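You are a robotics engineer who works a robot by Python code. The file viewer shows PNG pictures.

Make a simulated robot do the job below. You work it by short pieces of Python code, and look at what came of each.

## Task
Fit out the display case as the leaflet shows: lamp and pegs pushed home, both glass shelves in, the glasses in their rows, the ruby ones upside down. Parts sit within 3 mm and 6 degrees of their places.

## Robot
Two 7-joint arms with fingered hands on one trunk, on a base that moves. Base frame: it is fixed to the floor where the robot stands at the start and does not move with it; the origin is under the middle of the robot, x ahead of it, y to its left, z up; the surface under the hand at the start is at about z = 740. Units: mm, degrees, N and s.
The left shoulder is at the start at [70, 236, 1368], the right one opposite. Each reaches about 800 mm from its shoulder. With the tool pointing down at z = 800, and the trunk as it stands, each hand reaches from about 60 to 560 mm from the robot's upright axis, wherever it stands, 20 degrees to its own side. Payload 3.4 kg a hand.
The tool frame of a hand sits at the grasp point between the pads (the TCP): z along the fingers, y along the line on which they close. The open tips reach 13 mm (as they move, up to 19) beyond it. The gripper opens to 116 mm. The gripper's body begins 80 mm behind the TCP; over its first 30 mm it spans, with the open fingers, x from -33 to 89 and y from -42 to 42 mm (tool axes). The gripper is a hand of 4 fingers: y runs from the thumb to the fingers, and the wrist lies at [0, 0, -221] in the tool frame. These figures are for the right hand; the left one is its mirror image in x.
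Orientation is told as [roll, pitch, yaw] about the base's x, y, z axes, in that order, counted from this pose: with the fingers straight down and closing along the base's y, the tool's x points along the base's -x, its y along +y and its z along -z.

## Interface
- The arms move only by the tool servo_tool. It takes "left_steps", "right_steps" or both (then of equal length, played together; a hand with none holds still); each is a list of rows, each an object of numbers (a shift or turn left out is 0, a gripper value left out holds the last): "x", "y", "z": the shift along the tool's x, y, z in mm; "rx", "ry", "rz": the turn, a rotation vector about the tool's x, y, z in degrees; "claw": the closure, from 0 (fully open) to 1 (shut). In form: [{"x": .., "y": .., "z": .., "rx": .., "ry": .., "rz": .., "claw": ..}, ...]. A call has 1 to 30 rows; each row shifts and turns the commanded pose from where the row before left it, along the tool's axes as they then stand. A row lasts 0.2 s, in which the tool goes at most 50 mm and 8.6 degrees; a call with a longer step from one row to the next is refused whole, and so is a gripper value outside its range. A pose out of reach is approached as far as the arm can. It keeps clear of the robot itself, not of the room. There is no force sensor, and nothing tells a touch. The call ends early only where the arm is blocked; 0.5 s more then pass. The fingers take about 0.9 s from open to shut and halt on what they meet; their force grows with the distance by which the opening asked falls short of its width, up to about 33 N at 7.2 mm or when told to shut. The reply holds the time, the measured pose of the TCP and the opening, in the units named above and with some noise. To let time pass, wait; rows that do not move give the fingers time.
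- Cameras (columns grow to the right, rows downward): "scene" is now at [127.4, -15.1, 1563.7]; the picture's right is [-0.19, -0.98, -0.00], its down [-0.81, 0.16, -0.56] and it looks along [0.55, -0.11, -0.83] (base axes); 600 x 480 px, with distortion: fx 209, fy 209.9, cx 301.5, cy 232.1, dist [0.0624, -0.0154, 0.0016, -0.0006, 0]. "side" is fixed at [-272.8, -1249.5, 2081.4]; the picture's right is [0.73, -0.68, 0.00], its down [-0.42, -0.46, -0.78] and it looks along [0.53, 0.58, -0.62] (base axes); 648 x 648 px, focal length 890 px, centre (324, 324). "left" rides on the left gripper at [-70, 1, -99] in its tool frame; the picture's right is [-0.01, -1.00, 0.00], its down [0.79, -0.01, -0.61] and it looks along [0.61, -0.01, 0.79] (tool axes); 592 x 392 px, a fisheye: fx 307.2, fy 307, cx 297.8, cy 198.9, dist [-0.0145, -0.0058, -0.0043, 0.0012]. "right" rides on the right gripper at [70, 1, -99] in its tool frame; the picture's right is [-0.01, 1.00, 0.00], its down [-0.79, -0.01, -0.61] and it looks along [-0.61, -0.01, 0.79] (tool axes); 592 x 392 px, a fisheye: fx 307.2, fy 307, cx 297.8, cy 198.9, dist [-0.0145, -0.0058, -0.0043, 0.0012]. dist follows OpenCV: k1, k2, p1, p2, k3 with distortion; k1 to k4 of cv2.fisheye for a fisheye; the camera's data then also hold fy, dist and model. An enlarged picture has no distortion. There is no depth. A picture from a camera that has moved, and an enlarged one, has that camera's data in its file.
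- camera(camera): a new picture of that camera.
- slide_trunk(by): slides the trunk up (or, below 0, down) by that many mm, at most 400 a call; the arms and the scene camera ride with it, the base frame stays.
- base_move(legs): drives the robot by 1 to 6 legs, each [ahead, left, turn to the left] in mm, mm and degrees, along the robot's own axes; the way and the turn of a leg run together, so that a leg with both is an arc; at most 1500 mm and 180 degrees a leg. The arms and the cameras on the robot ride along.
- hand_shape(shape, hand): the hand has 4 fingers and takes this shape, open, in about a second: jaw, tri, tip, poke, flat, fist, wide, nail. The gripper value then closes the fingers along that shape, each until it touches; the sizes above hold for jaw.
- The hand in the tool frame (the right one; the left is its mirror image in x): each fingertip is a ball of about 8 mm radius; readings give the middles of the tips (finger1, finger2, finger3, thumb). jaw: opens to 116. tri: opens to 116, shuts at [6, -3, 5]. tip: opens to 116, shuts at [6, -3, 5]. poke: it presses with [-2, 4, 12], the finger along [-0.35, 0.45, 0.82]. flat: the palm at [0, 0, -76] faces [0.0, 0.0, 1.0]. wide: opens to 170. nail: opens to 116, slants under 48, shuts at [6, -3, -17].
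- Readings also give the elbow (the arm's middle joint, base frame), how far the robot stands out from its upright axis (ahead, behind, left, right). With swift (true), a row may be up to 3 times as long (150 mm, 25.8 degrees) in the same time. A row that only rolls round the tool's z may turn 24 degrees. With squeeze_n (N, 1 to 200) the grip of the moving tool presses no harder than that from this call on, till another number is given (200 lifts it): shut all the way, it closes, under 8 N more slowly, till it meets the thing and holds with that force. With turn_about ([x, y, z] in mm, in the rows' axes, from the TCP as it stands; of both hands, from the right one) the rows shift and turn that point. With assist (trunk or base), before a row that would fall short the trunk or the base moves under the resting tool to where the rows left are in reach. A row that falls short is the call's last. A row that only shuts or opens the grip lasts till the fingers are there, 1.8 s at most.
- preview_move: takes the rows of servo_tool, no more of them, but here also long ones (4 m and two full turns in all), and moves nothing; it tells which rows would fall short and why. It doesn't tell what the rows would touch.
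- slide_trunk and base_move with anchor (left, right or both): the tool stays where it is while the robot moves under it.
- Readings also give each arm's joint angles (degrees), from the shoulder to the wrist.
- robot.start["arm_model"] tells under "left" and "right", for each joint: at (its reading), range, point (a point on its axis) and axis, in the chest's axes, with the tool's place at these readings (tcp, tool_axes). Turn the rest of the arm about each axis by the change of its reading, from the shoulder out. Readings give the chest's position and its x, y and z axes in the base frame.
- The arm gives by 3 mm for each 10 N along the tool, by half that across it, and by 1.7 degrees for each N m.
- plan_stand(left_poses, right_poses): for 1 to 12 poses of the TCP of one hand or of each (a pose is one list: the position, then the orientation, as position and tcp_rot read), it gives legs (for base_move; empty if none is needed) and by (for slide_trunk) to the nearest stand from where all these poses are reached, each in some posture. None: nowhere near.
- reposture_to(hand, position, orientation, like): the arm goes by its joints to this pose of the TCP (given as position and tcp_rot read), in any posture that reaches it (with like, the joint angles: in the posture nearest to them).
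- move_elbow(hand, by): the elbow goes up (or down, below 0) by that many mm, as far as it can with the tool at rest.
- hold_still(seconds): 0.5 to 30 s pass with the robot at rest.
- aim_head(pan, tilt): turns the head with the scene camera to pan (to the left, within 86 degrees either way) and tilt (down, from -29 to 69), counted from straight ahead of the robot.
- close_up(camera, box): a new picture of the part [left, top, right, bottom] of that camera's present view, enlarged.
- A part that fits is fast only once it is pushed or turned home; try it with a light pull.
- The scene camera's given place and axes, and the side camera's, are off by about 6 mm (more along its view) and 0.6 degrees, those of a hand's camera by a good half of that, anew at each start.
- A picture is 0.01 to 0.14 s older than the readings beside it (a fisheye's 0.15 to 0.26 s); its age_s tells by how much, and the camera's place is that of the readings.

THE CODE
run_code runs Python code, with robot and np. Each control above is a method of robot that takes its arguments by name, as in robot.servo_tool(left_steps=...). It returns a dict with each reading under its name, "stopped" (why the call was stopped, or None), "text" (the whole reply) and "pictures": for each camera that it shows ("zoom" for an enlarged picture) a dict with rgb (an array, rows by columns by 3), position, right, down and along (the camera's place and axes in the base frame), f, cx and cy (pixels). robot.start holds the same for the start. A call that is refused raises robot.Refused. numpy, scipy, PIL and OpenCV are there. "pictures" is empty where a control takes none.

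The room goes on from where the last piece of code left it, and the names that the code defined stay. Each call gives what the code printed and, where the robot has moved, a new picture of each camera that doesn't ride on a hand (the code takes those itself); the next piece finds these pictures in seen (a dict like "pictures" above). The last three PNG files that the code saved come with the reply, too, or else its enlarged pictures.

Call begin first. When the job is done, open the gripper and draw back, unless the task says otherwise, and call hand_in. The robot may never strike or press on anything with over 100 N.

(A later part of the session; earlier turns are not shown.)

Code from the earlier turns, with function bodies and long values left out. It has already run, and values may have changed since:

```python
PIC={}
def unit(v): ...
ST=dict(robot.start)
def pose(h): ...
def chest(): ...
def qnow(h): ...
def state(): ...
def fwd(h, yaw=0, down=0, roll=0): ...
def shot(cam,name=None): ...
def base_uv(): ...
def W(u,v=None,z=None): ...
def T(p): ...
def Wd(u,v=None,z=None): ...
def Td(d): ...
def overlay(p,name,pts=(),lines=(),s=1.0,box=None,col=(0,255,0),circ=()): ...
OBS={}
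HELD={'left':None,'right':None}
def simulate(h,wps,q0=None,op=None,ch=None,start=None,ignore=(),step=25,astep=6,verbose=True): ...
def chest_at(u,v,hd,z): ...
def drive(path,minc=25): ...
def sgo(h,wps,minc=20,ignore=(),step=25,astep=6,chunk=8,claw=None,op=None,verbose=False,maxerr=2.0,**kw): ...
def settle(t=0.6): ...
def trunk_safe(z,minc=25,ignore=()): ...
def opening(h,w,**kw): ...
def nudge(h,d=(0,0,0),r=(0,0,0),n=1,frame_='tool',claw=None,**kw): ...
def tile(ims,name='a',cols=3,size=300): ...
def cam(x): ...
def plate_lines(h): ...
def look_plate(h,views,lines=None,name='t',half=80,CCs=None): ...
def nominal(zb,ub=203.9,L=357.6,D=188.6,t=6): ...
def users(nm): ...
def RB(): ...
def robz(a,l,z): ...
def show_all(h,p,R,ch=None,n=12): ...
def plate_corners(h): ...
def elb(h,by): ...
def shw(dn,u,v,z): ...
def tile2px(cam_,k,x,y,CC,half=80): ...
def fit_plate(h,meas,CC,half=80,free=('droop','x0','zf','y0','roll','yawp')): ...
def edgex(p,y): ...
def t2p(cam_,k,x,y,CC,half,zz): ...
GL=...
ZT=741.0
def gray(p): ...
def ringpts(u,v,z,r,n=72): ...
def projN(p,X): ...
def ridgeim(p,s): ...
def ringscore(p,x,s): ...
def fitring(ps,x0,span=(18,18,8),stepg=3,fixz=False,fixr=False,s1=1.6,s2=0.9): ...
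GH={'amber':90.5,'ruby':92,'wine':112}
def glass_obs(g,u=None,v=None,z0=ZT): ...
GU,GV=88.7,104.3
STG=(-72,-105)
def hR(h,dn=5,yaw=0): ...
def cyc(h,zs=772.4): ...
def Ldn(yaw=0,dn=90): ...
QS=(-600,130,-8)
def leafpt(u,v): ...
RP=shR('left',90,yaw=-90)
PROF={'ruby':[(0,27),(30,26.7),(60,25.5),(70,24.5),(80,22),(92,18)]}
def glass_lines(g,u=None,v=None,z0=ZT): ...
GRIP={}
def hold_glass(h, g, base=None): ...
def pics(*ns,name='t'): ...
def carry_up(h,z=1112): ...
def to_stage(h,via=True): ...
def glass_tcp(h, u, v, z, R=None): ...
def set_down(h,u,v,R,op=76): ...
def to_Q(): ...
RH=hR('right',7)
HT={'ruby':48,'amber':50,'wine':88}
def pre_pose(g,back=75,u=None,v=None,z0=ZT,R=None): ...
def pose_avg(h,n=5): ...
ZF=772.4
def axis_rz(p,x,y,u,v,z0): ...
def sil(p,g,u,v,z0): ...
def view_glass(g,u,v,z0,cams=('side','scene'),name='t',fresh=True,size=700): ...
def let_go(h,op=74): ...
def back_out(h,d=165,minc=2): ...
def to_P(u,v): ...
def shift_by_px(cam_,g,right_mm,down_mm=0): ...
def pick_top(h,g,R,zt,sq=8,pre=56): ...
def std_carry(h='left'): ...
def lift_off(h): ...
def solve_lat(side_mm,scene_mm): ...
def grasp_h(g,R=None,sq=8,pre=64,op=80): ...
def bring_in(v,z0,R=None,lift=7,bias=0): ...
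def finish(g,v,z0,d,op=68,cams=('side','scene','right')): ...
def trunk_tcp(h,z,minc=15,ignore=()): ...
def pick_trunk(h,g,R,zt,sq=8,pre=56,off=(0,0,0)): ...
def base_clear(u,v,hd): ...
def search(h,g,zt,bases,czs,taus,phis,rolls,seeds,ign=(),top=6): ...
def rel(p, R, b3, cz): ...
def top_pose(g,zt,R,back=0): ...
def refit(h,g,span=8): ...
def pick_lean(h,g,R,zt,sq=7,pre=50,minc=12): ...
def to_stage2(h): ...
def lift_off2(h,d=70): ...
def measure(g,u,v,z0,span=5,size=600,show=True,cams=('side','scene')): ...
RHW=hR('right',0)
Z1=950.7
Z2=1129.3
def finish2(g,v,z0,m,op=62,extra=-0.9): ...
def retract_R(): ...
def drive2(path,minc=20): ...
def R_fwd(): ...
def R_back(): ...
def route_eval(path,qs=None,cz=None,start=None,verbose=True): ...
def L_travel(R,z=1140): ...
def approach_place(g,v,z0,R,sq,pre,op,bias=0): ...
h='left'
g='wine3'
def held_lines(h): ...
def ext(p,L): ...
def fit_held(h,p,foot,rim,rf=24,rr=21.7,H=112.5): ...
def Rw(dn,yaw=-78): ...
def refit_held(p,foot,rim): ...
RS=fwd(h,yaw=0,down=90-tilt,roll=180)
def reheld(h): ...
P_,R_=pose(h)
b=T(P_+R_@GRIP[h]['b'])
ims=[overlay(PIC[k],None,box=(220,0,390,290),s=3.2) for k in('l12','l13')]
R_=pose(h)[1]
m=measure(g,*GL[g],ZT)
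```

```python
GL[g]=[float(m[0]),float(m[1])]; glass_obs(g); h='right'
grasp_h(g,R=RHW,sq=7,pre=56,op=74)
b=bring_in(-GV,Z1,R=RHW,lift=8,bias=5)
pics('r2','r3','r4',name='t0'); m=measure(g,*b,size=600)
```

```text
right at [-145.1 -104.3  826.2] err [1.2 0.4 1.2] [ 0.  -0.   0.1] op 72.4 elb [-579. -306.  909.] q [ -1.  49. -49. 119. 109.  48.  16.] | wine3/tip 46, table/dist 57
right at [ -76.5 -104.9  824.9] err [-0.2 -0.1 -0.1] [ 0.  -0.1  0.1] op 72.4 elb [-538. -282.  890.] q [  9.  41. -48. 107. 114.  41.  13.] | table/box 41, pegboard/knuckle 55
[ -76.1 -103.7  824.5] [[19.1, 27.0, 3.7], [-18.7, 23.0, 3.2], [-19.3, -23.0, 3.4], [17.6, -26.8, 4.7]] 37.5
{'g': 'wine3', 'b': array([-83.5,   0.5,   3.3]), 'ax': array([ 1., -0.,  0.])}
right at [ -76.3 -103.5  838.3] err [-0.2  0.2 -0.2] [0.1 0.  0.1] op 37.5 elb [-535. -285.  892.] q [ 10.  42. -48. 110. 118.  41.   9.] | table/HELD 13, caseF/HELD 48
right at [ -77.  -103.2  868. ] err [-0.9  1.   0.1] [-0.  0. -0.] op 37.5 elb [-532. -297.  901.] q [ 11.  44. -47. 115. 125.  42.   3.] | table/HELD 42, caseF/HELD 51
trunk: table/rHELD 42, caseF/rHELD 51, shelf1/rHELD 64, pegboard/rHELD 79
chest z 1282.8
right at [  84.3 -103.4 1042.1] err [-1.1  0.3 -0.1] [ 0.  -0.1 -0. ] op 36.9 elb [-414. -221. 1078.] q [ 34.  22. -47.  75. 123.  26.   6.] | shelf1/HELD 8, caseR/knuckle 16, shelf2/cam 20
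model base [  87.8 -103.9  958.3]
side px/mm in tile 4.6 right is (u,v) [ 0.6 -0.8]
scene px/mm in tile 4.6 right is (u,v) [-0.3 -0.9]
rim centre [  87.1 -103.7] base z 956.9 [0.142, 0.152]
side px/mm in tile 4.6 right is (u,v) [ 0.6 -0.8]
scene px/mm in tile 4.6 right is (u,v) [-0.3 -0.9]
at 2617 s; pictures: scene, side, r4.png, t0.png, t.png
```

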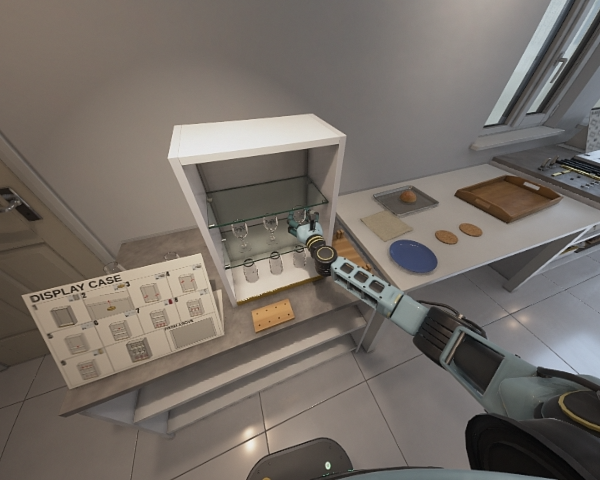

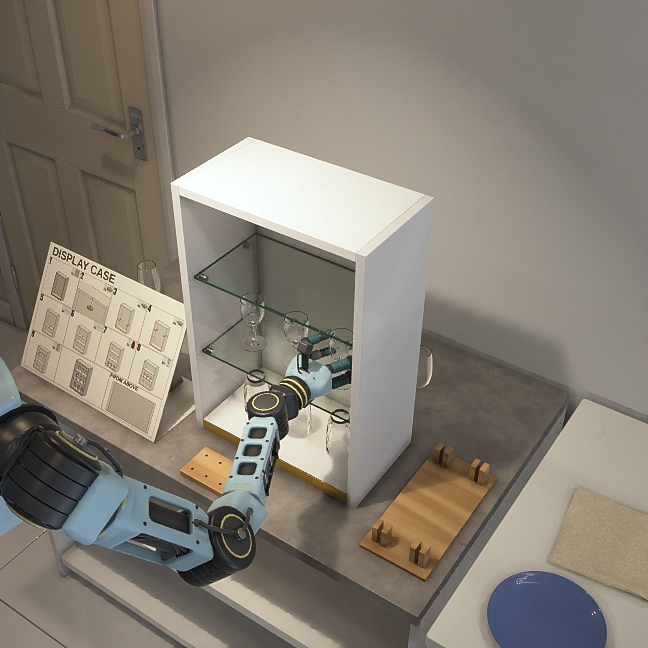

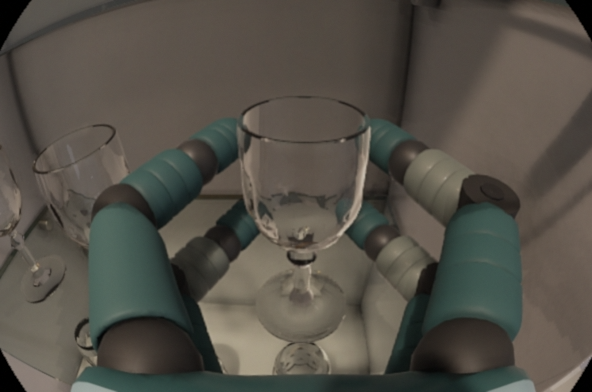

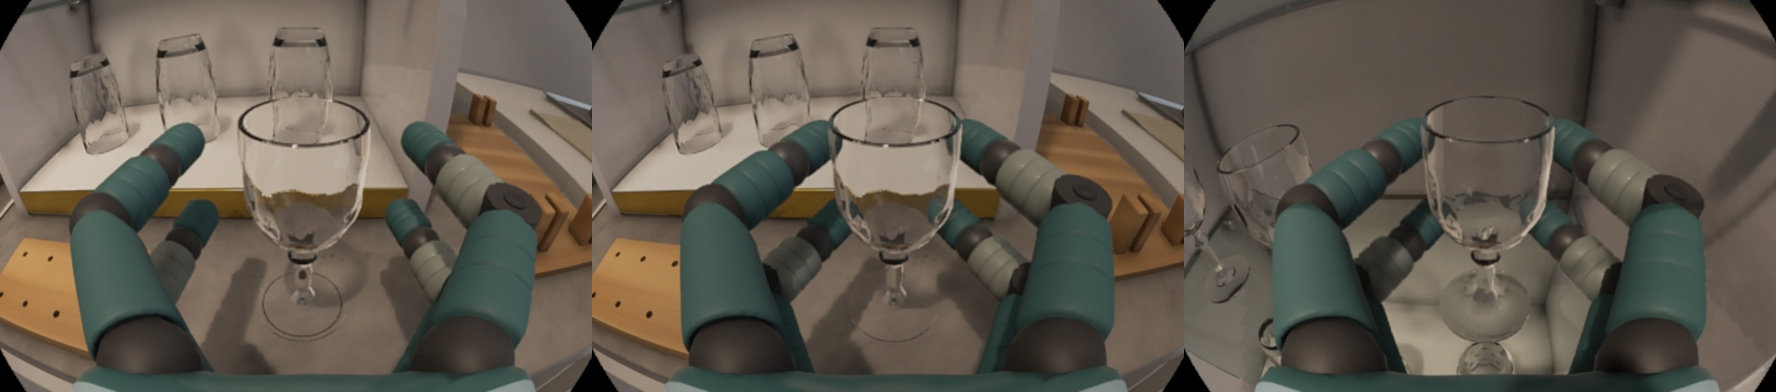

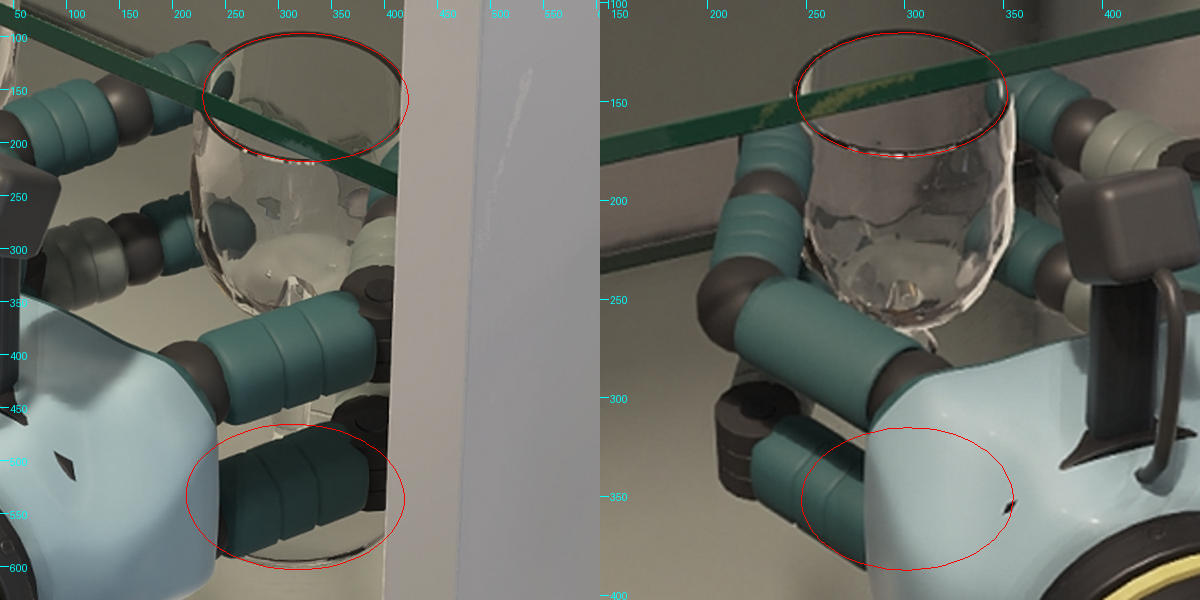

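```python
print(nudge(h,(GU-m[0],-GV-m[1],Z1+1.5-m[2]),frame_='case',n=3)); settle(0.5)
m=measure(g,GU,-GV,Z1+1.5,size=450)
```

```text
[ 2.8 -1.  -4.2]
side px/mm in tile 3.5 right is (u,v) [ 0.6 -0.8]
scene px/mm in tile 3.5 right is (u,v) [-0.3 -0.9]
rim centre [  89.4 -105.2] base z 952.9 [0.129, 0.142]
side px/mm in tile 3.5 right is (u,v) [ 0.6 -0.8]
scene px/mm in tile 3.5 right is (u,v) [-0.3 -0.9]
at 2618 s; pictures: scene, side, t.png
```

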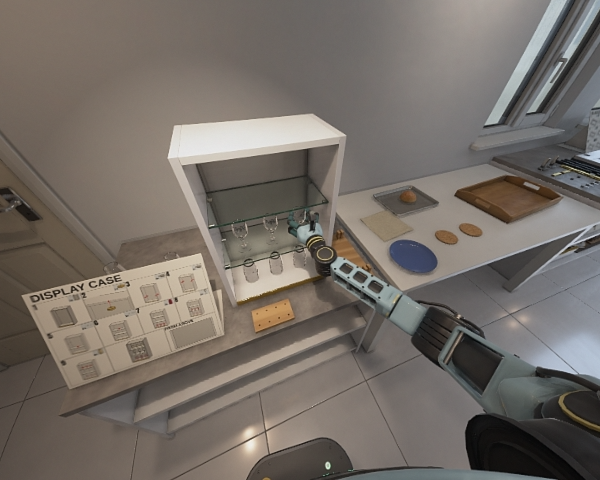

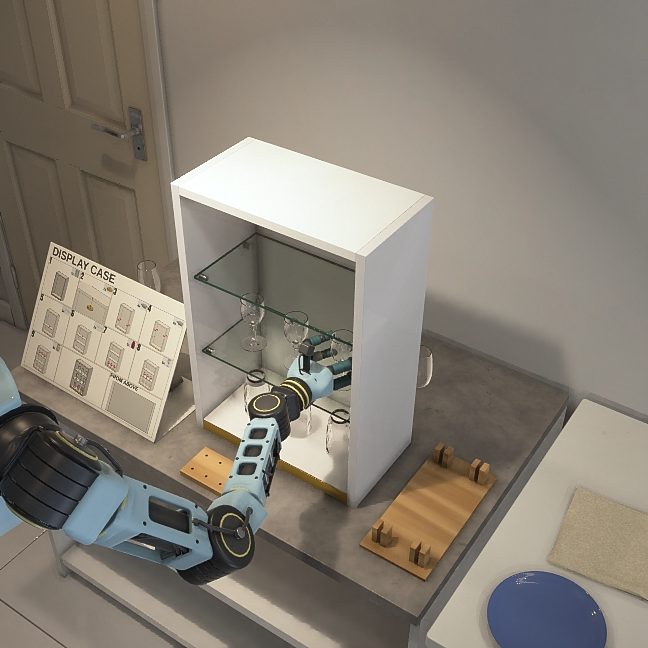

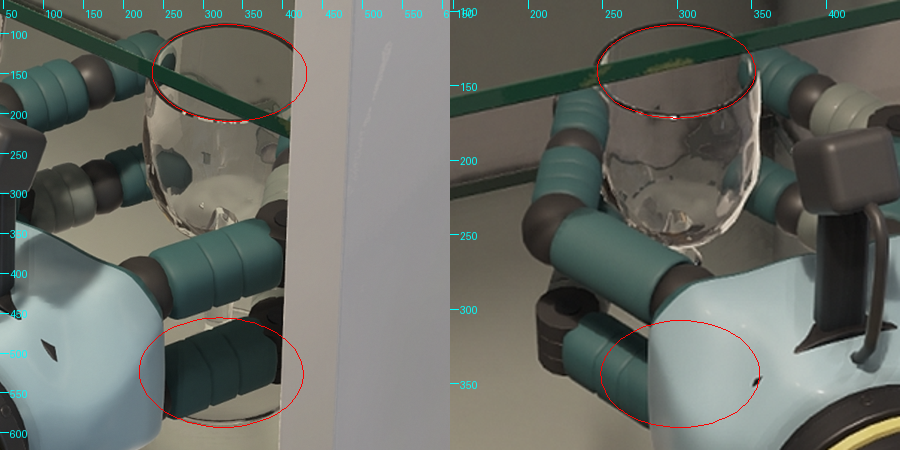

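```python
m=finish2(g,-GV,Z1,m,op=62,extra=-1.5)
retract_R()
```

```text
[-1.3  0.8 -3.7]
left 
right caseR/knuckle 11, shelf2/cam 21, wine1/dist 25, shelf1/box 37
right at [ -78.9 -104.2 1039.4] err [ 0.5 -0.5 -0.3] [-0.  -0.  -0.1] op 60.7 elb [-536. -294. 1078.] q [  9.  44. -46. 114. 123.  42.   4.] | 
side px/mm in tile 4.6 right is (u,v) [ 0.6 -0.8]
scene px/mm in tile 4.6 right is (u,v) [-0.3 -0.9]
rim centre [  87.6 -103.7] base z 949.5 [0.213, 0.166]
side px/mm in tile 4.6 right is (u,v) [ 0.6 -0.8]
scene px/mm in tile 4.6 right is (u,v) [-0.3 -0.9]
off [-1.1  0.6 -1.2]
right at [-169.5 -104.7 1022.2] err [0.5 0.3 0.3] [ 0.1 -0.1  0.1] op 60.7 elb [-590. -328. 1114.] q [ -4.  56. -47. 131. 124.  51.   4.] |
at 2629 s; pictures: scene, side, r7.png, t0.png, t.png
```

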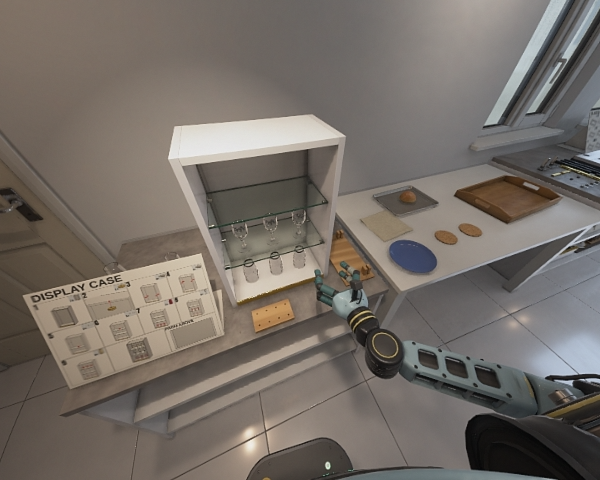

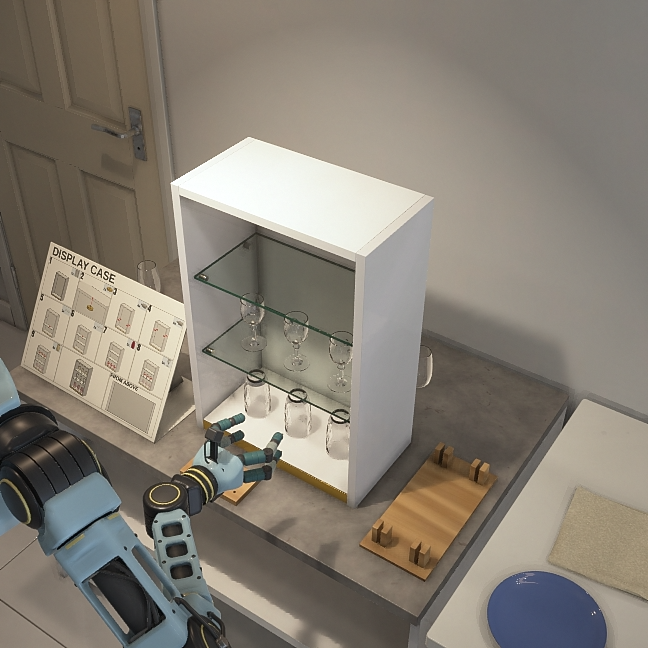

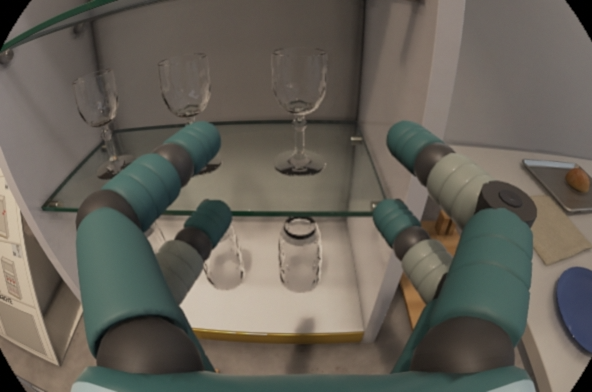

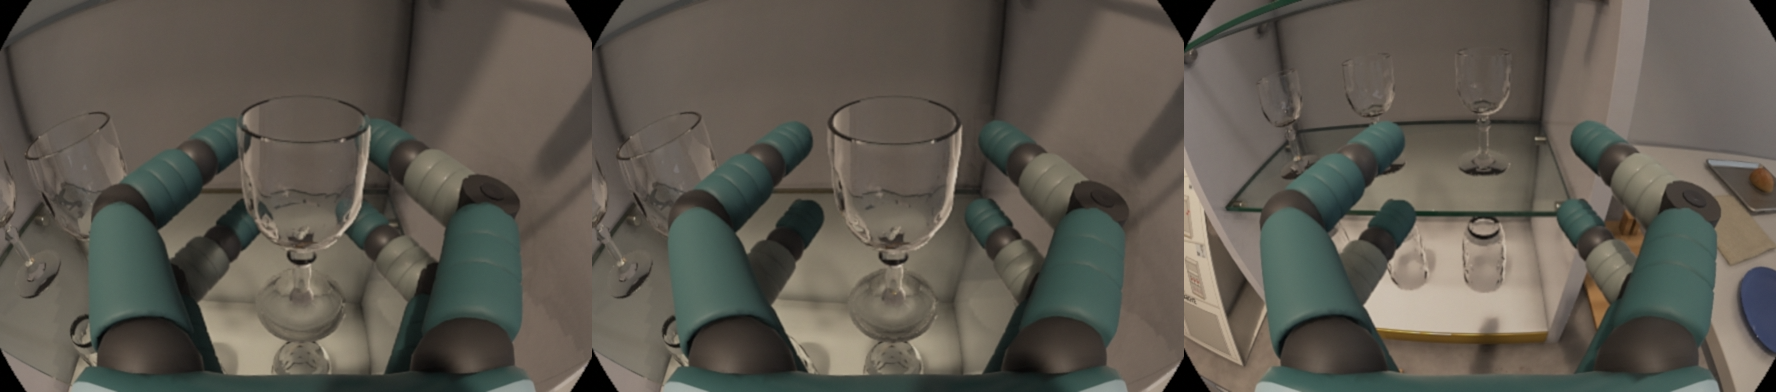

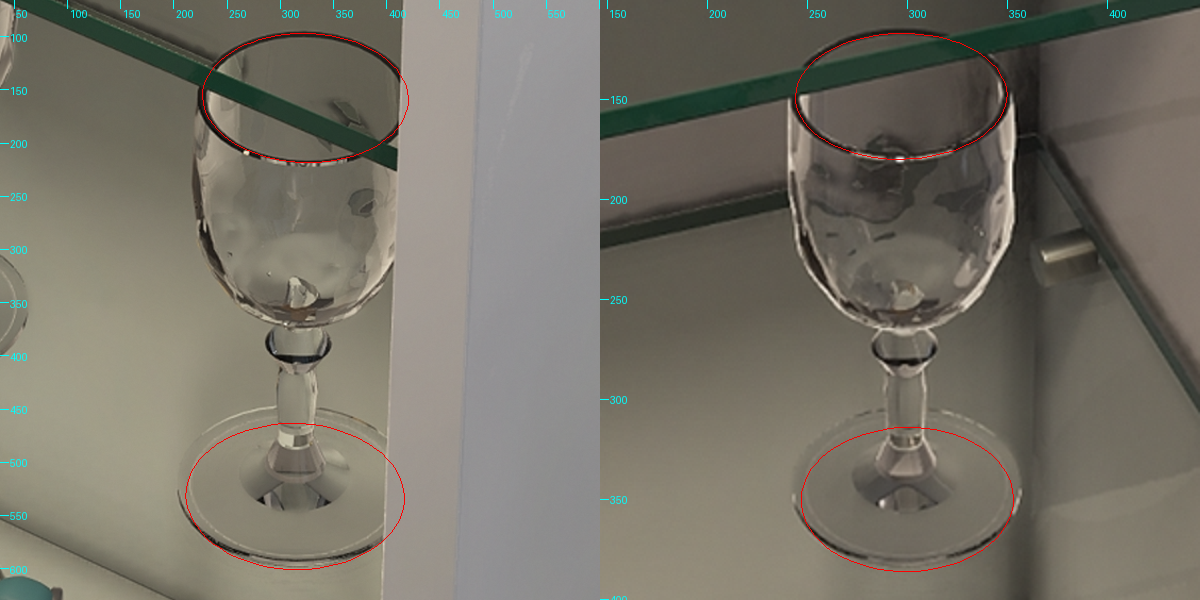

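```python
h='left'; g='amberB'
print(Td(RP[:,0]),Td(RP[:,1]),Td(RP[:,2])); Rv=fwd(h,yaw=0,down=90,roll=180); print(Td(Rv[:,0]),Td(Rv[:,1]))
q0=qnow(h); ZA=ZT+43
for gg in('amberB','amberA'):
  for dv in (120,181):
    for cz in (1250,1300):
        b3=(-414,GL[gg][1]+dv,-90); ch_=chest_at(*b3,cz)
        print(gg,dv,cz,'base',round(base_clear(*b3)))
        st=(W(b3[0]+654,b3[1]-181,cz-260),fwd(h,yaw=0,down=69.5,roll=180))
        r1=simulate(h,[top_pose(gg,ZA,Rv,110),top_pose(gg,ZA,Rv,0)],q0=q0,ch=ch_,start=st,op=78,ignore=(gg,),step=15)
```

```text
[ 1.  0. -0.] [ 0. -1.  0.] [ 0. -0. -1.]
[1. 0. 0.] [ 0. -1.  0.]
amberB 120 1250 base 39
  sim [274.1 402.4 898. ] ikerr 0.0 dq 10 [  46.  118. -101.   82.  124.  -47.  -51.] elb [  79.  529. 1316.] | leaf/cam 72
  sim [274.1 402.4 788. ] ikerr 0.0 dq 5 [  54.   98. -124.   67.  142.  -34.  -63.] elb [  97.  475. 1247.] | table/tip 32, leafstand/cam 76
amberB 120 1300 base 39
  sim [274.1 402.4 898. ] ikerr 0.0 dq 8 [  48.  110. -109.   77.  129.  -41.  -54.] elb [  89.  509. 1338.] | 
  sim [274.1 402.4 788. ] ikerr 0.6 dq 24 [  8.  86. -88.  55. 161. -32. -74.] elb [  93.  445. 1251.] | table/tip 32, leafstand/cam 76
amberB 181 1250 base 39
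  sim [274.1 402.4 898. ] ikerr 0.0 dq 10 [ 40. 111. -90.  79. 122. -50. -44.] elb [  89.  559. 1304.] | leaf/cam 71
  sim [274.1 402.4 788. ] ikerr 0.0 dq 3 [  39.   93. -104.   63.  136.  -39.  -53.] elb [  97.  509. 1234.] | table/tip 32, leafstand/cam 76
amberB 181 1300 base 39
  sim [274.1 402.4 898. ] ikerr 0.0 dq 8 [ 40. 103. -96.  73. 126. -44. -47.] elb [  96.  539. 1325.] | 
  sim [274.1 402.4 788. ] ikerr 0.0 dq 4 [  34.   81. -107.   50.  150.  -37.  -63.] elb [  89.  482. 1238.] | table/tip 32, leafstand/cam 76
amberA 120 1250 base 39
  sim [297.  608.9 898. ] ikerr 0.0 dq 10 [  48.  114. -102.   75.  127.  -50.  -56.] elb [  84.  727. 1303.] | leaf/cam 70
  sim [297.  608.9 788. ] ikerr 0.0 dq 7 [  54.   94. -128.   57.  153.  -38.  -71.] elb [  97.  665. 1233.] | table/tip 32, tsideL/tip 32
amberA 120 1300 base 39
  sim [297.  608.9 898. ] ikerr 0.0 dq 8 [  50.  106. -111.   68.  134.  -44.  -59.] elb [  93.  705. 1325.] | 
  sim [297.  608.9 788. ] ikerr 0.1 dq 51 [  3.  81. -80.  43. 160. -39. -76.] elb [  88.  651. 1228.] | table/tip 32, tsideL/tip 32
amberA 181 1250 base 39
  sim [297.  608.9 898. ] ikerr 0.0 dq 10 [ 41. 107. -90.  71. 125. -53. -49.] elb [  92.  756. 1291.] | leaf/cam 70
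  sim [297.  608.9 788. ] ikerr 0.0 dq 4 [  39.   88. -105.   53.  143.  -42.  -60.] elb [  96.  703. 1218.] | table/tip 32, tsideL/tip 32
amberA 181 1300 base 39
  sim [297.  608.9 898. ] ikerr 0.0 dq 8 [ 41. 100. -97.  64. 130. -47. -52.] elb [  97.  735. 1312.] | 
  sim [297.  608.9 788. ] ikerr 0.0 dq 6 [  30.   75. -106.   36.  158.  -43.  -70.] elb [  80.  678. 1212.] | table/tip 32, tsideL/tip 32
at 2629 s; pictures: none, as the robot has not moved
```

```python
to_P(-414,583)
opening(h,78)
cz0=chest()[0][2]; CZ=1245
pp,_R=top_pose(g,ZA,RP,85); 
sgo(h,[(pp+[0,0,cz0-CZ],RP)],minc=25,step=12,astep=3)
trunk_safe(CZ,minc=15)
sgo(h,[top_pose(g,ZA,RP,85)],minc=12,step=8)
refit(h,g,8)
p=PIC['l3']; overlay(p,'t',lines=glass_lines(g,*GL[g],ZT),s=1.5)
```

```text
base path: 
base None [-757.   157.5   -8.1]
trunk: 
chest z 1426.0
base path: table/BASE 64, leaf/ltip 132, caseL/lknuckle 141, caseB/lknuckle 141
base None [-901.2  350.   -45.1]
base None [-847.8  583.1  -89.7]
base None [-442.5  581.5  -90. ]
base path: table/BASE 39, caseL/lknuckle 139, caseB/lknuckle 139
base None [-411.   581.7  -89.7]
left at [ 273.7  401.5 1053.2] err [-0.5 -0.9  0.2] [-0.1 -0.   0.3] op 77.5 elb [  91.  556. 1470.] q [ 41. 108. -92.  78. 122. -47. -44.] | 
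trunk: amberB/ltip 33
chest z 1247.5
left at [273.7 402.3 872.9] err [-0.4 -0.1 -0.1] [-0.1 -0.1 -0. ] op 77.5 elb [  92.  554. 1291.] q [ 40. 108. -92.  78. 122. -47. -44.] | amberB/tip 33
fit [273.6 401.3 831.5  21.9] [0.257]
at 2655 s; pictures: scene, side, l3.png, t.png
```

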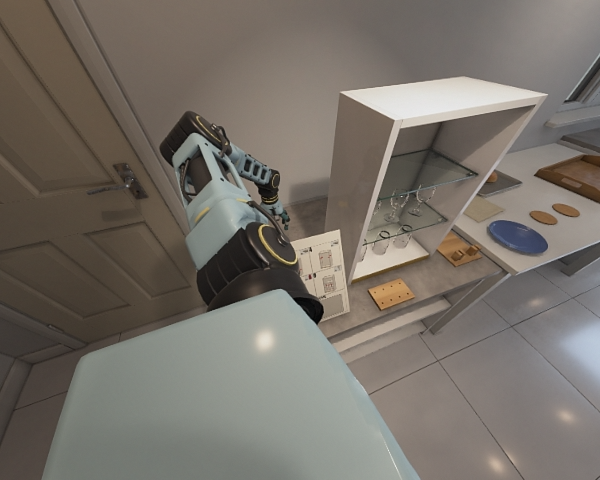

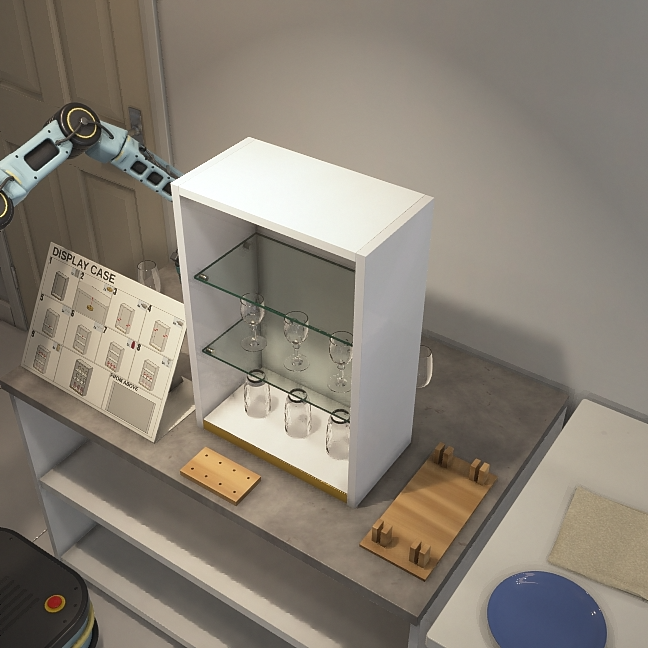

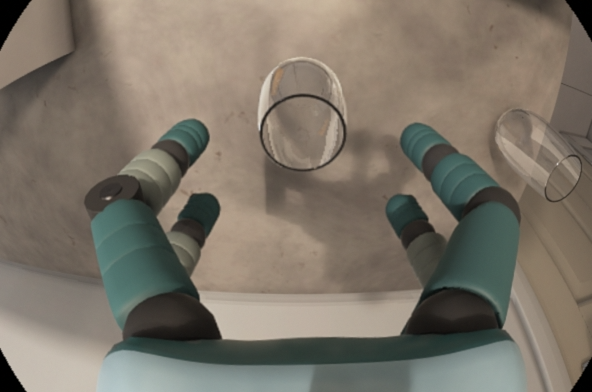

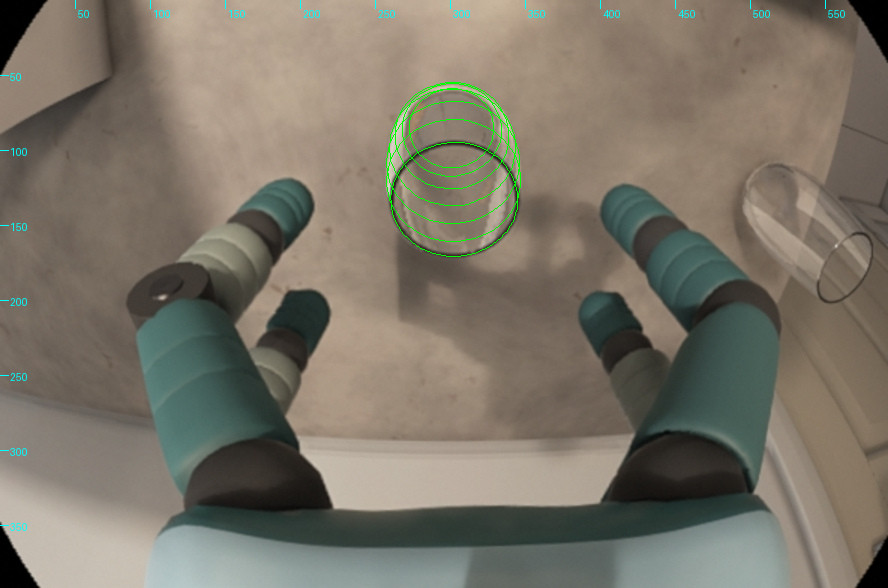

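```python
pick_lean(h,g,RP,ZA,sq=8,pre=58)
print(GRIP[h])
```

```text
left at [274.7 402.5 834.4] err [1.1 1.2 1.4] [ 0.3  0.1 -0.2] op 77.5 elb [  96.  539. 1266.] q [ 40. 102. -97.  72. 126. -44. -47.] | amberB/tip 11
fit [274.9 402.7 831.5  21.9] [0.229]
left at [274.3 402.4 787.1] err [-0.6 -0.3 -0.9] [0.3 0.3 0.4] op 77.5 elb [  98.  513. 1234.] q [  39.   93. -102.   64.  134.  -39.  -52.] | table/tip 31
[274.3 402.1 786.7] [[-18.8, 28.3, 4.3], [18.9, 27.4, 4.7], [19.5, -25.8, 4.0], [-18.5, -27.1, 3.5]] 38.8
left at [274.4 402.  801.4] err [ 0.1 -0.1  0.7] [-0.2 -0.   0.4] op 38.8 elb [  99.  521. 1244.] q [  39.   96. -100.   67.  132.  -40.  -50.] | table/HELD 13
trunk: table/lHELD 13, leafstand/lcam 77
chest z 1285.6
38.8
{'g': 'amberB', 'b': array([ 0.8, -0.3, 45.7]), 'ax': array([-0., -0., -1.])}
at 2665 s; pictures: scene, side, l5.png, l6.png, t.png
```

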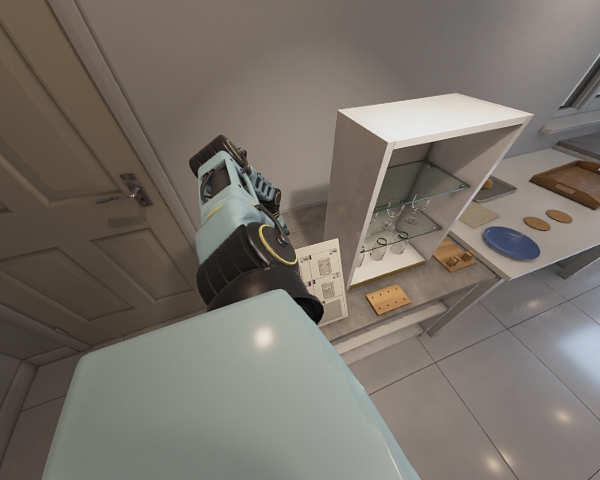

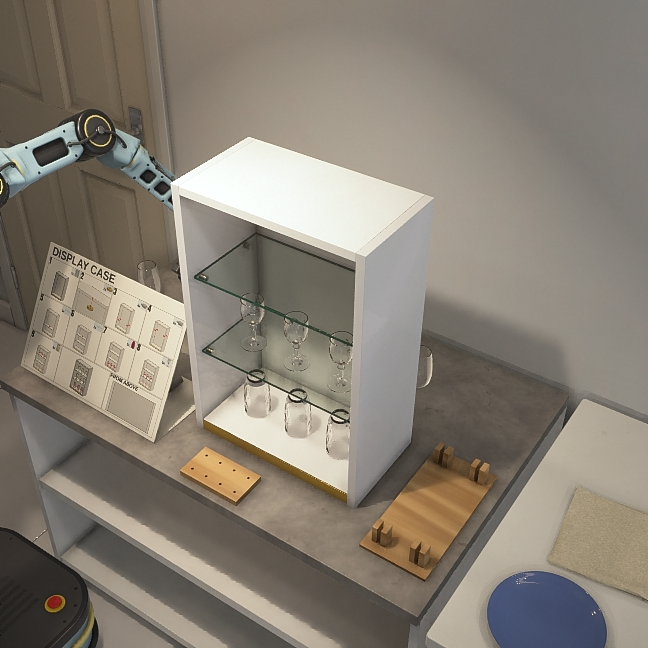

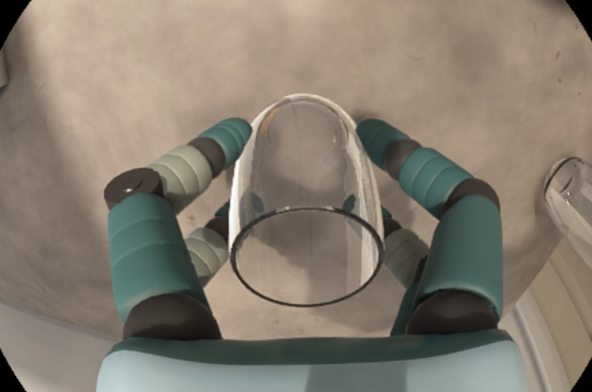

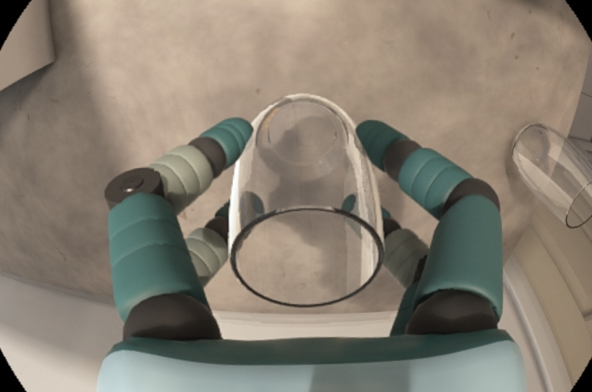

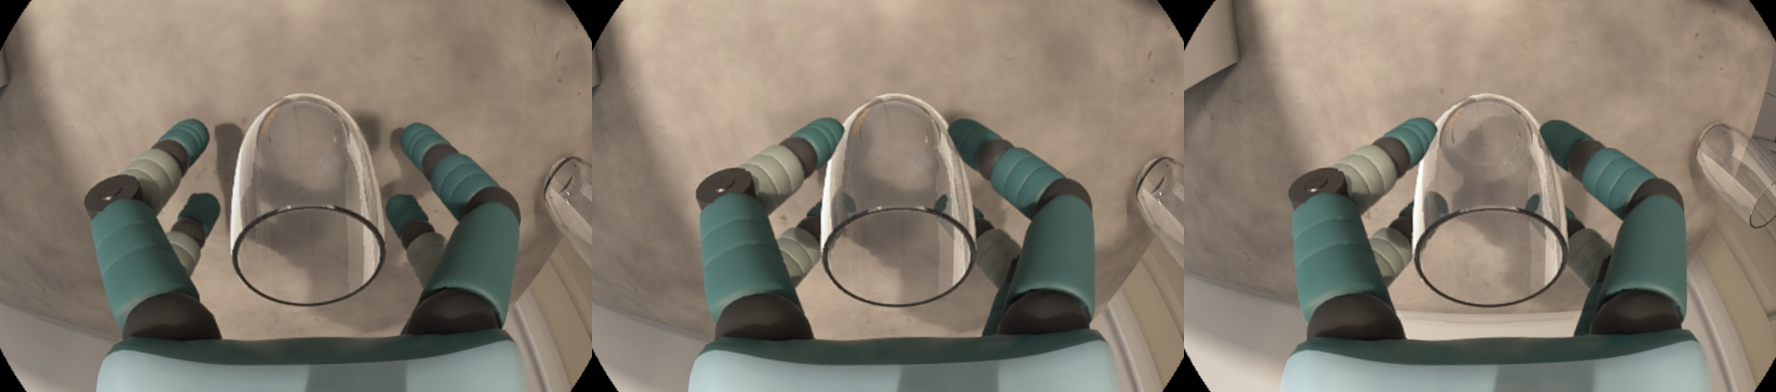

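```python
std_carry(h)
to_stage(h)
shot(h,'l7'); print(ST[h+'_opening'])
set_down(h,*STG,RP,op=78)
lift_off(h)
```

```text
trunk: table/lHELD 56
chest z 1425.9
left at [ 242.3  401.  1113.7] err [-1.4 -2.5  1.7] [-0.3 -0.   0.1] op 37.6 elb [  78.  582. 1512.] q [ 40. 120. -85.  92. 118. -52. -37.] | 
base path: caseT/lwrist 33, table/BASE 35, caseR/lknuckle 55, leaf/lHELD 55, shelf2/ldist 67, pegRfu/ldist 81
base None [-803.8  586.   -89.9]
base None [-801.1   70.4  -90.1]
base None [-737.3   70.6  -89.9]
37.6
trunk: table/lHELD 39, caseT/lwrist 40, shelf1/lbox 47, shelf2/lbox 47
chest z 1141.6
left at [ -73.6 -105.1  798.7] err [-1.1  0.5  0. ] [ 0.3 -0.  -0.3] op 37.5 elb [-244.   59. 1209.] q [ 40. 114. -88.  86. 119. -50. -39.] | table/HELD 11, shelf1/box 40, caseF/HELD 45
left at [ -72.8 -106.3  786.8] err [-0.2 -0.8  0.8] [-0.2 -0.1  0.3] op 37.6 elb [-241.   57. 1202.] q [ 40. 113. -90.  84. 120. -48. -40.] | table/HELD -1, caseF/HELD 44, shelf1/cuff 46
base [ -72.1 -105.9  741.1]
left at [ -73.3 -106.   869.9] err [-1.1  1.5 -0.1] [0. 0. 0.] op 77.5 elb [-262.   85. 1238.] q [ 41. 123. -81.  90. 119. -59. -39.] | amberB/tip 30, shelf1/box 36, caseR/knuckle 44
at 2693 s; pictures: scene, side, d1.png, d2.png, t0.png
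```

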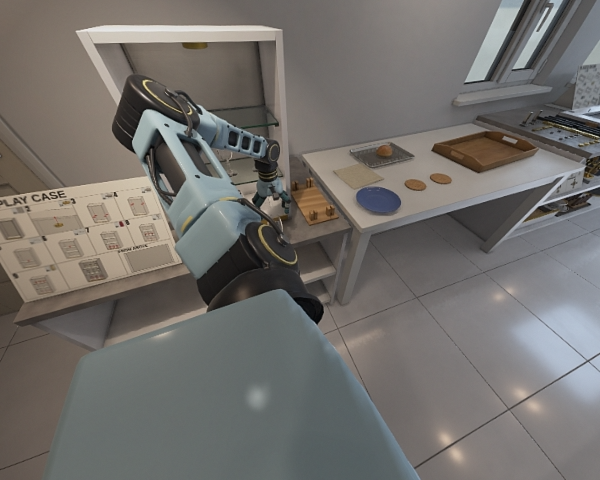

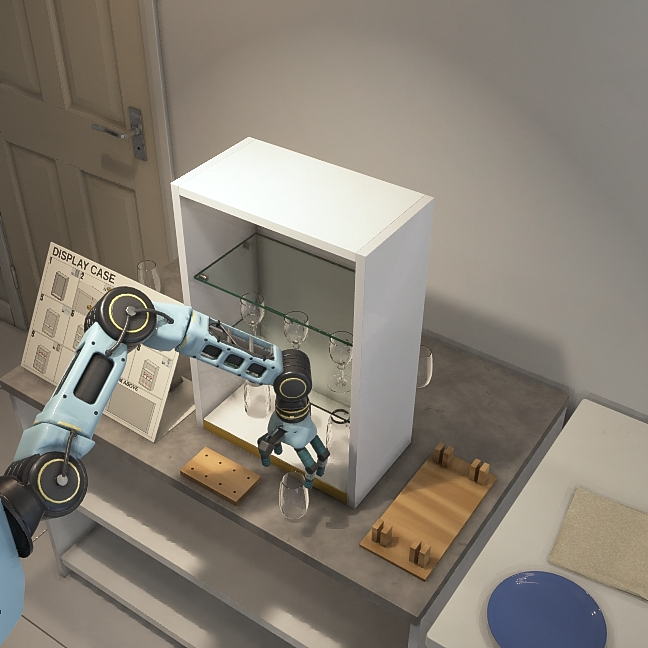

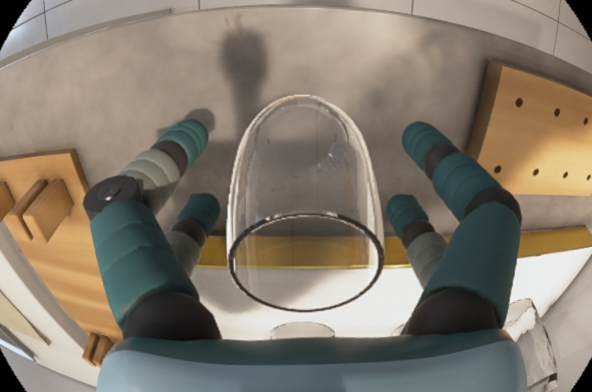

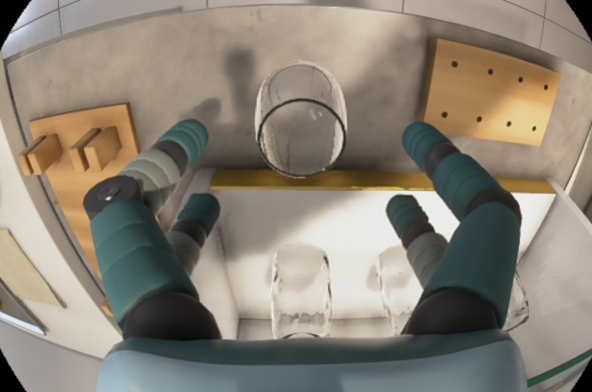

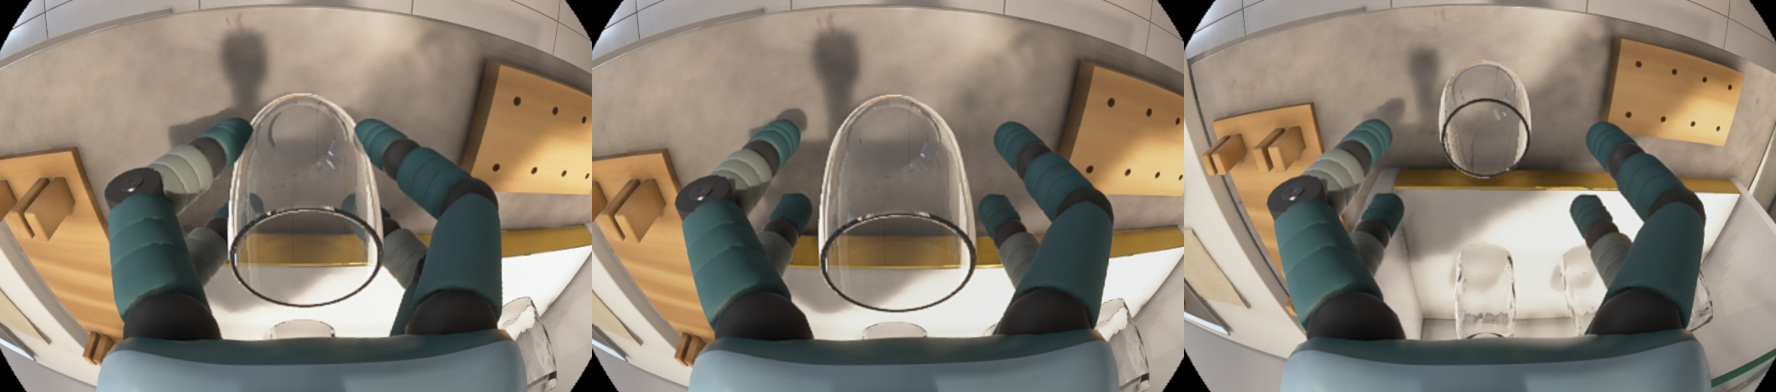

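```python
to_Q(); drive([QS]); trunk_safe(1062,minc=20)
m=measure(g,*GL[g],ZT); GL[g]=[float(m[0]),float(m[1])]; glass_obs(g)
h='right'
for ht in (50,45):
    HT['amber']=ht
    r1=simulate(h,[pre_pose(g,70,R=RH),pre_pose(g,0,R=RH)],op=80,ignore=(g,),step=10)
print(Td(RH[:,2]),Td(RH[:,0]))
print({k:v for k,v in OBS.items() if 'lamp' in k or k=='caseT'})
```

```text
base path: amberB/ltip 27, shelf1/lbox 33, caseR/lknuckle 38, shelf2/lwrist 40, pegRfu/lwrist 61, pegRfl/lbox 64
base None [-908.5   78.9  -90.2]
base None [-897.7  167.2   -7.7]
base None [-629.7  131.4   -7.9]
base path: amberB/rtip 66, table/rtip 112, pegboard/rtip 119, rack/rtip 134
base None [-598.7  132.1   -8. ]
trunk: table/rtip 36, amberB/rtip 55, pegboard/rtip 66
chest z 1063.3
side px/mm in tile 5.7 right is (u,v) [ 0.6 -0.8]
scene px/mm in tile 5.7 right is (u,v) [-0.3 -0.9]
rim centre [ -73.4 -107.2] base z 742.4 [0.18, 0.251]
side px/mm in tile 5.7 right is (u,v) [ 0.6 -0.8]
scene px/mm in tile 5.7 right is (u,v) [-0.3 -0.9]
  sim [-146.8 -107.2  791.4] ikerr 0.0 dq 3 [ -1.  53. -47. 126. 125.  48.   4.] elb [-576. -319.  884.] | table/tip 22, pegboard/tip 49
  sim [ -76.8 -107.2  791.4] ikerr 0.0 dq 2 [ 11.  45. -48. 114. 133.  42.  -2.] elb [-531. -297.  863.] | table/dist 21, pegboard/knuckle 38, rack/dist 60, caseR/tip 66
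  sim [-146.8 -107.2  786.4] ikerr 0.0 dq 2 [ -1.  53. -47. 125. 124.  48.   5.] elb [-576. -318.  882.] | table/tip 17, pegboard/tip 48
  sim [ -76.8 -107.2  786.4] ikerr 0.0 dq 2 [ 10.  45. -48. 113. 132.  42.  -1.] elb [-532. -295.  862.] | table/dist 16, pegboard/knuckle 35, rack/dist 60, caseR/tip 66
[ 1.  -0.  -0.1] [0.1 0.  1. ]
{'caseT': (array([ 109.,    0., 1316.]), array([109., 198.,   9.]), array([[1., 0., 0.],
       [0., 1., 0.],
       [0., 0., 1.]])), 'lamp': (array([  88. ,    0. , 1297.5]), array([29. , 29. ,  9.5]), None)}
at 2707 s; pictures: scene, side, t.png
```

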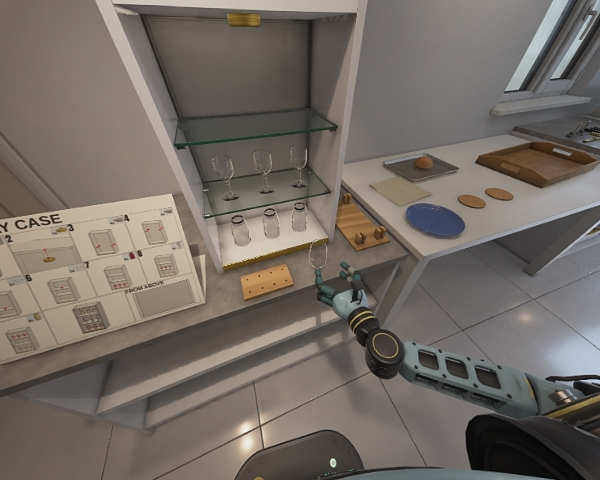

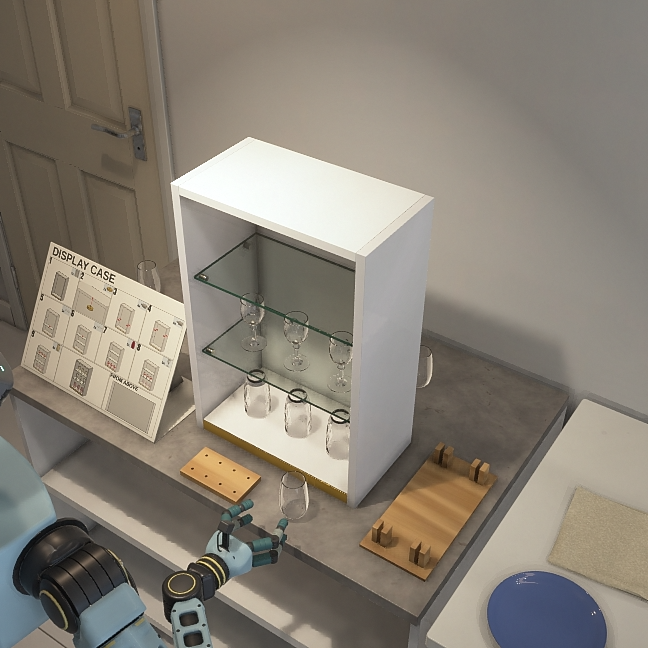

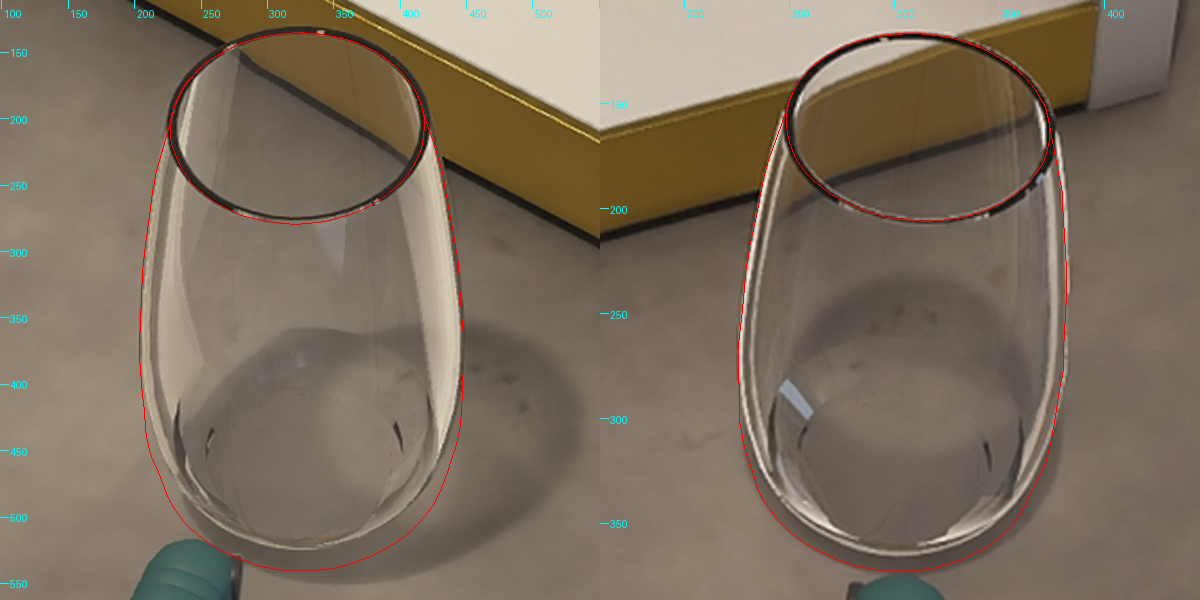

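```python
GH['amber']=92.0; PROF['amber']=[(0,17.5),(4,22.5),(10,25.6),(18,27.7),(34,28.6),(54,27.6),(74,25.3),(92.0,21.9)]
m=measure(g,*GL[g],ZT); GL[g]=[float(m[0]),float(m[1])]; glass_obs(g)
HT['amber']=46
grasp_h(g,R=RH,sq=8,pre=64,op=80)
settle(0.5); shot(h,'r4'); pics('r2','r3','r4',name='t0')
cz=chest()[0][2]+Z2-ZF; ch_=chest_at(*base_uv(),cz); print(cz)
u0,v0=GL[g]
for v,bias in((GV,-5),(0,0),(-GV,5)):
    wp=[glass_tcp(h,-60,v+bias,Z2+12,RH),glass_tcp(h,20,v+bias,Z2+9,RH),glass_tcp(h,GU,v,Z2+7,RH)]
    r1=simulate(h,wp,ch=ch_,start=glass_tcp(h,u0,v0,Z2+12,RH),step=12)
```

```text
side px/mm in tile 5.8 right is (u,v) [ 0.6 -0.8]
scene px/mm in tile 5.8 right is (u,v) [-0.3 -0.9]
rim centre [ -73.4 -107.2] base z 740.9 [0.176, 0.252]
side px/mm in tile 5.8 right is (u,v) [ 0.6 -0.8]
scene px/mm in tile 5.8 right is (u,v) [-0.3 -0.9]
right at [-146.5 -106.4  788.3] err [0.3 0.8 0.9] [ 0.1 -0.1  0.1] op 78.3 elb [-577. -320.  882.] q [ -1.  53. -48. 126. 124.  48.   5.] | table/tip 19, amberB/tip 43, pegboard/tip 48
right at [ -75.5 -107.2  787. ] err [ 1.4 -0.  -0.4] [ 0.1 -0.   0. ] op 78.3 elb [-533. -300.  860.] q [ 10.  45. -48. 114. 132.  42.  -1.] | table/dist 17, pegboard/knuckle 36
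[ -75.3 -107.2  787. ] [[18.7, 31.3, 3.9], [-19.4, 32.7, 3.8], [-18.4, -32.8, 4.5], [19.2, -29.7, 4.2]] 46.7
{'g': 'amberB', 'b': array([-45.4,   0.2,   7.6]), 'ax': array([ 1. , -0. , -0.1])}
right at [ -76.6 -106.5  800.9] err [-1.3  0.7 -0.1] [ 0.   0.1 -0.4] op 46.7 elb [-529. -301.  865.] q [ 11.  46. -47. 116. 136.  44.  -4.] | table/HELD 13, pegboard/knuckle 46, caseF/HELD 47
1420.4
  sim [ -62.    99.5 1187.3] ikerr 0.0 dq 6 [ 22.  10. -62. 102. 130.  61. -19.] elb [-452. -150. 1172.] | shelf2/HELD 50, caseL/tip 65, caseR/tip 78
  sim [  18.    99.5 1184.3] ikerr 0.0 dq 3 [ 31.   4. -59.  84. 134.  52. -16.] elb [-407. -125. 1194.] | shelf2/HELD 9, caseL/knuckle 24, pegLfu/HELD 40, caseT/cam 69
  sim [  86.7  104.5 1182.3] ikerr 0.0 dq 4 [ 41.  -5. -56.  62. 132.  43.  -9.] elb [-367.  -90. 1228.] | shelf2/HELD 7, caseL/knuckle 13, caseT/cam 21, pegLfu/knuckle 33
  sim [ -62.     0.2 1187.3] ikerr 0.0 dq 7 [ 19.  28. -56. 113. 138.  55. -17.] elb [-480. -230. 1187.] | shelf2/HELD 50, caseR/tip 77
  sim [  18.     0.2 1184.3] ikerr 0.0 dq 3 [ 29.  20. -54.  95. 142.  47. -16.] elb [-430. -202. 1198.] | shelf2/HELD 9, lamp/HELD 59, caseT/cam 69, wine1/HELD 76
  sim [  86.7    0.2 1182.3] ikerr 0.0 dq 4 [ 38.  12. -53.  76. 141.  38. -13.] elb [-386. -170. 1218.] | shelf2/HELD 7, caseT/cam 21, lamp/cam 53, wine1/HELD 72
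  sim [ -62.   -99.1 1187.3] ikerr 0.0 dq 7 [ 16.  45. -48. 118. 143.  45. -10.] elb [-513. -298. 1226.] | shelf2/HELD 50, caseR/tip 66
  sim [  18.   -99.1 1184.3] ikerr 0.0 dq 3 [ 28.  35. -49. 100. 148.  38. -13.] elb [-456. -266. 1220.] | shelf2/HELD 9, caseR/knuckle 24, pegRfu/HELD 40, caseT/cam 69
  sim [  86.7 -104.1 1182.3] ikerr 0.0 dq 4 [ 37.  26. -50.  80. 148.  30. -13.] elb [-408. -234. 1229.] | shelf2/HELD 7, caseR/knuckle 13, caseT/cam 21, pegRfu/knuckle 33
at 2716 s; pictures: scene, side, r3.png, r4.png, t0.png
```

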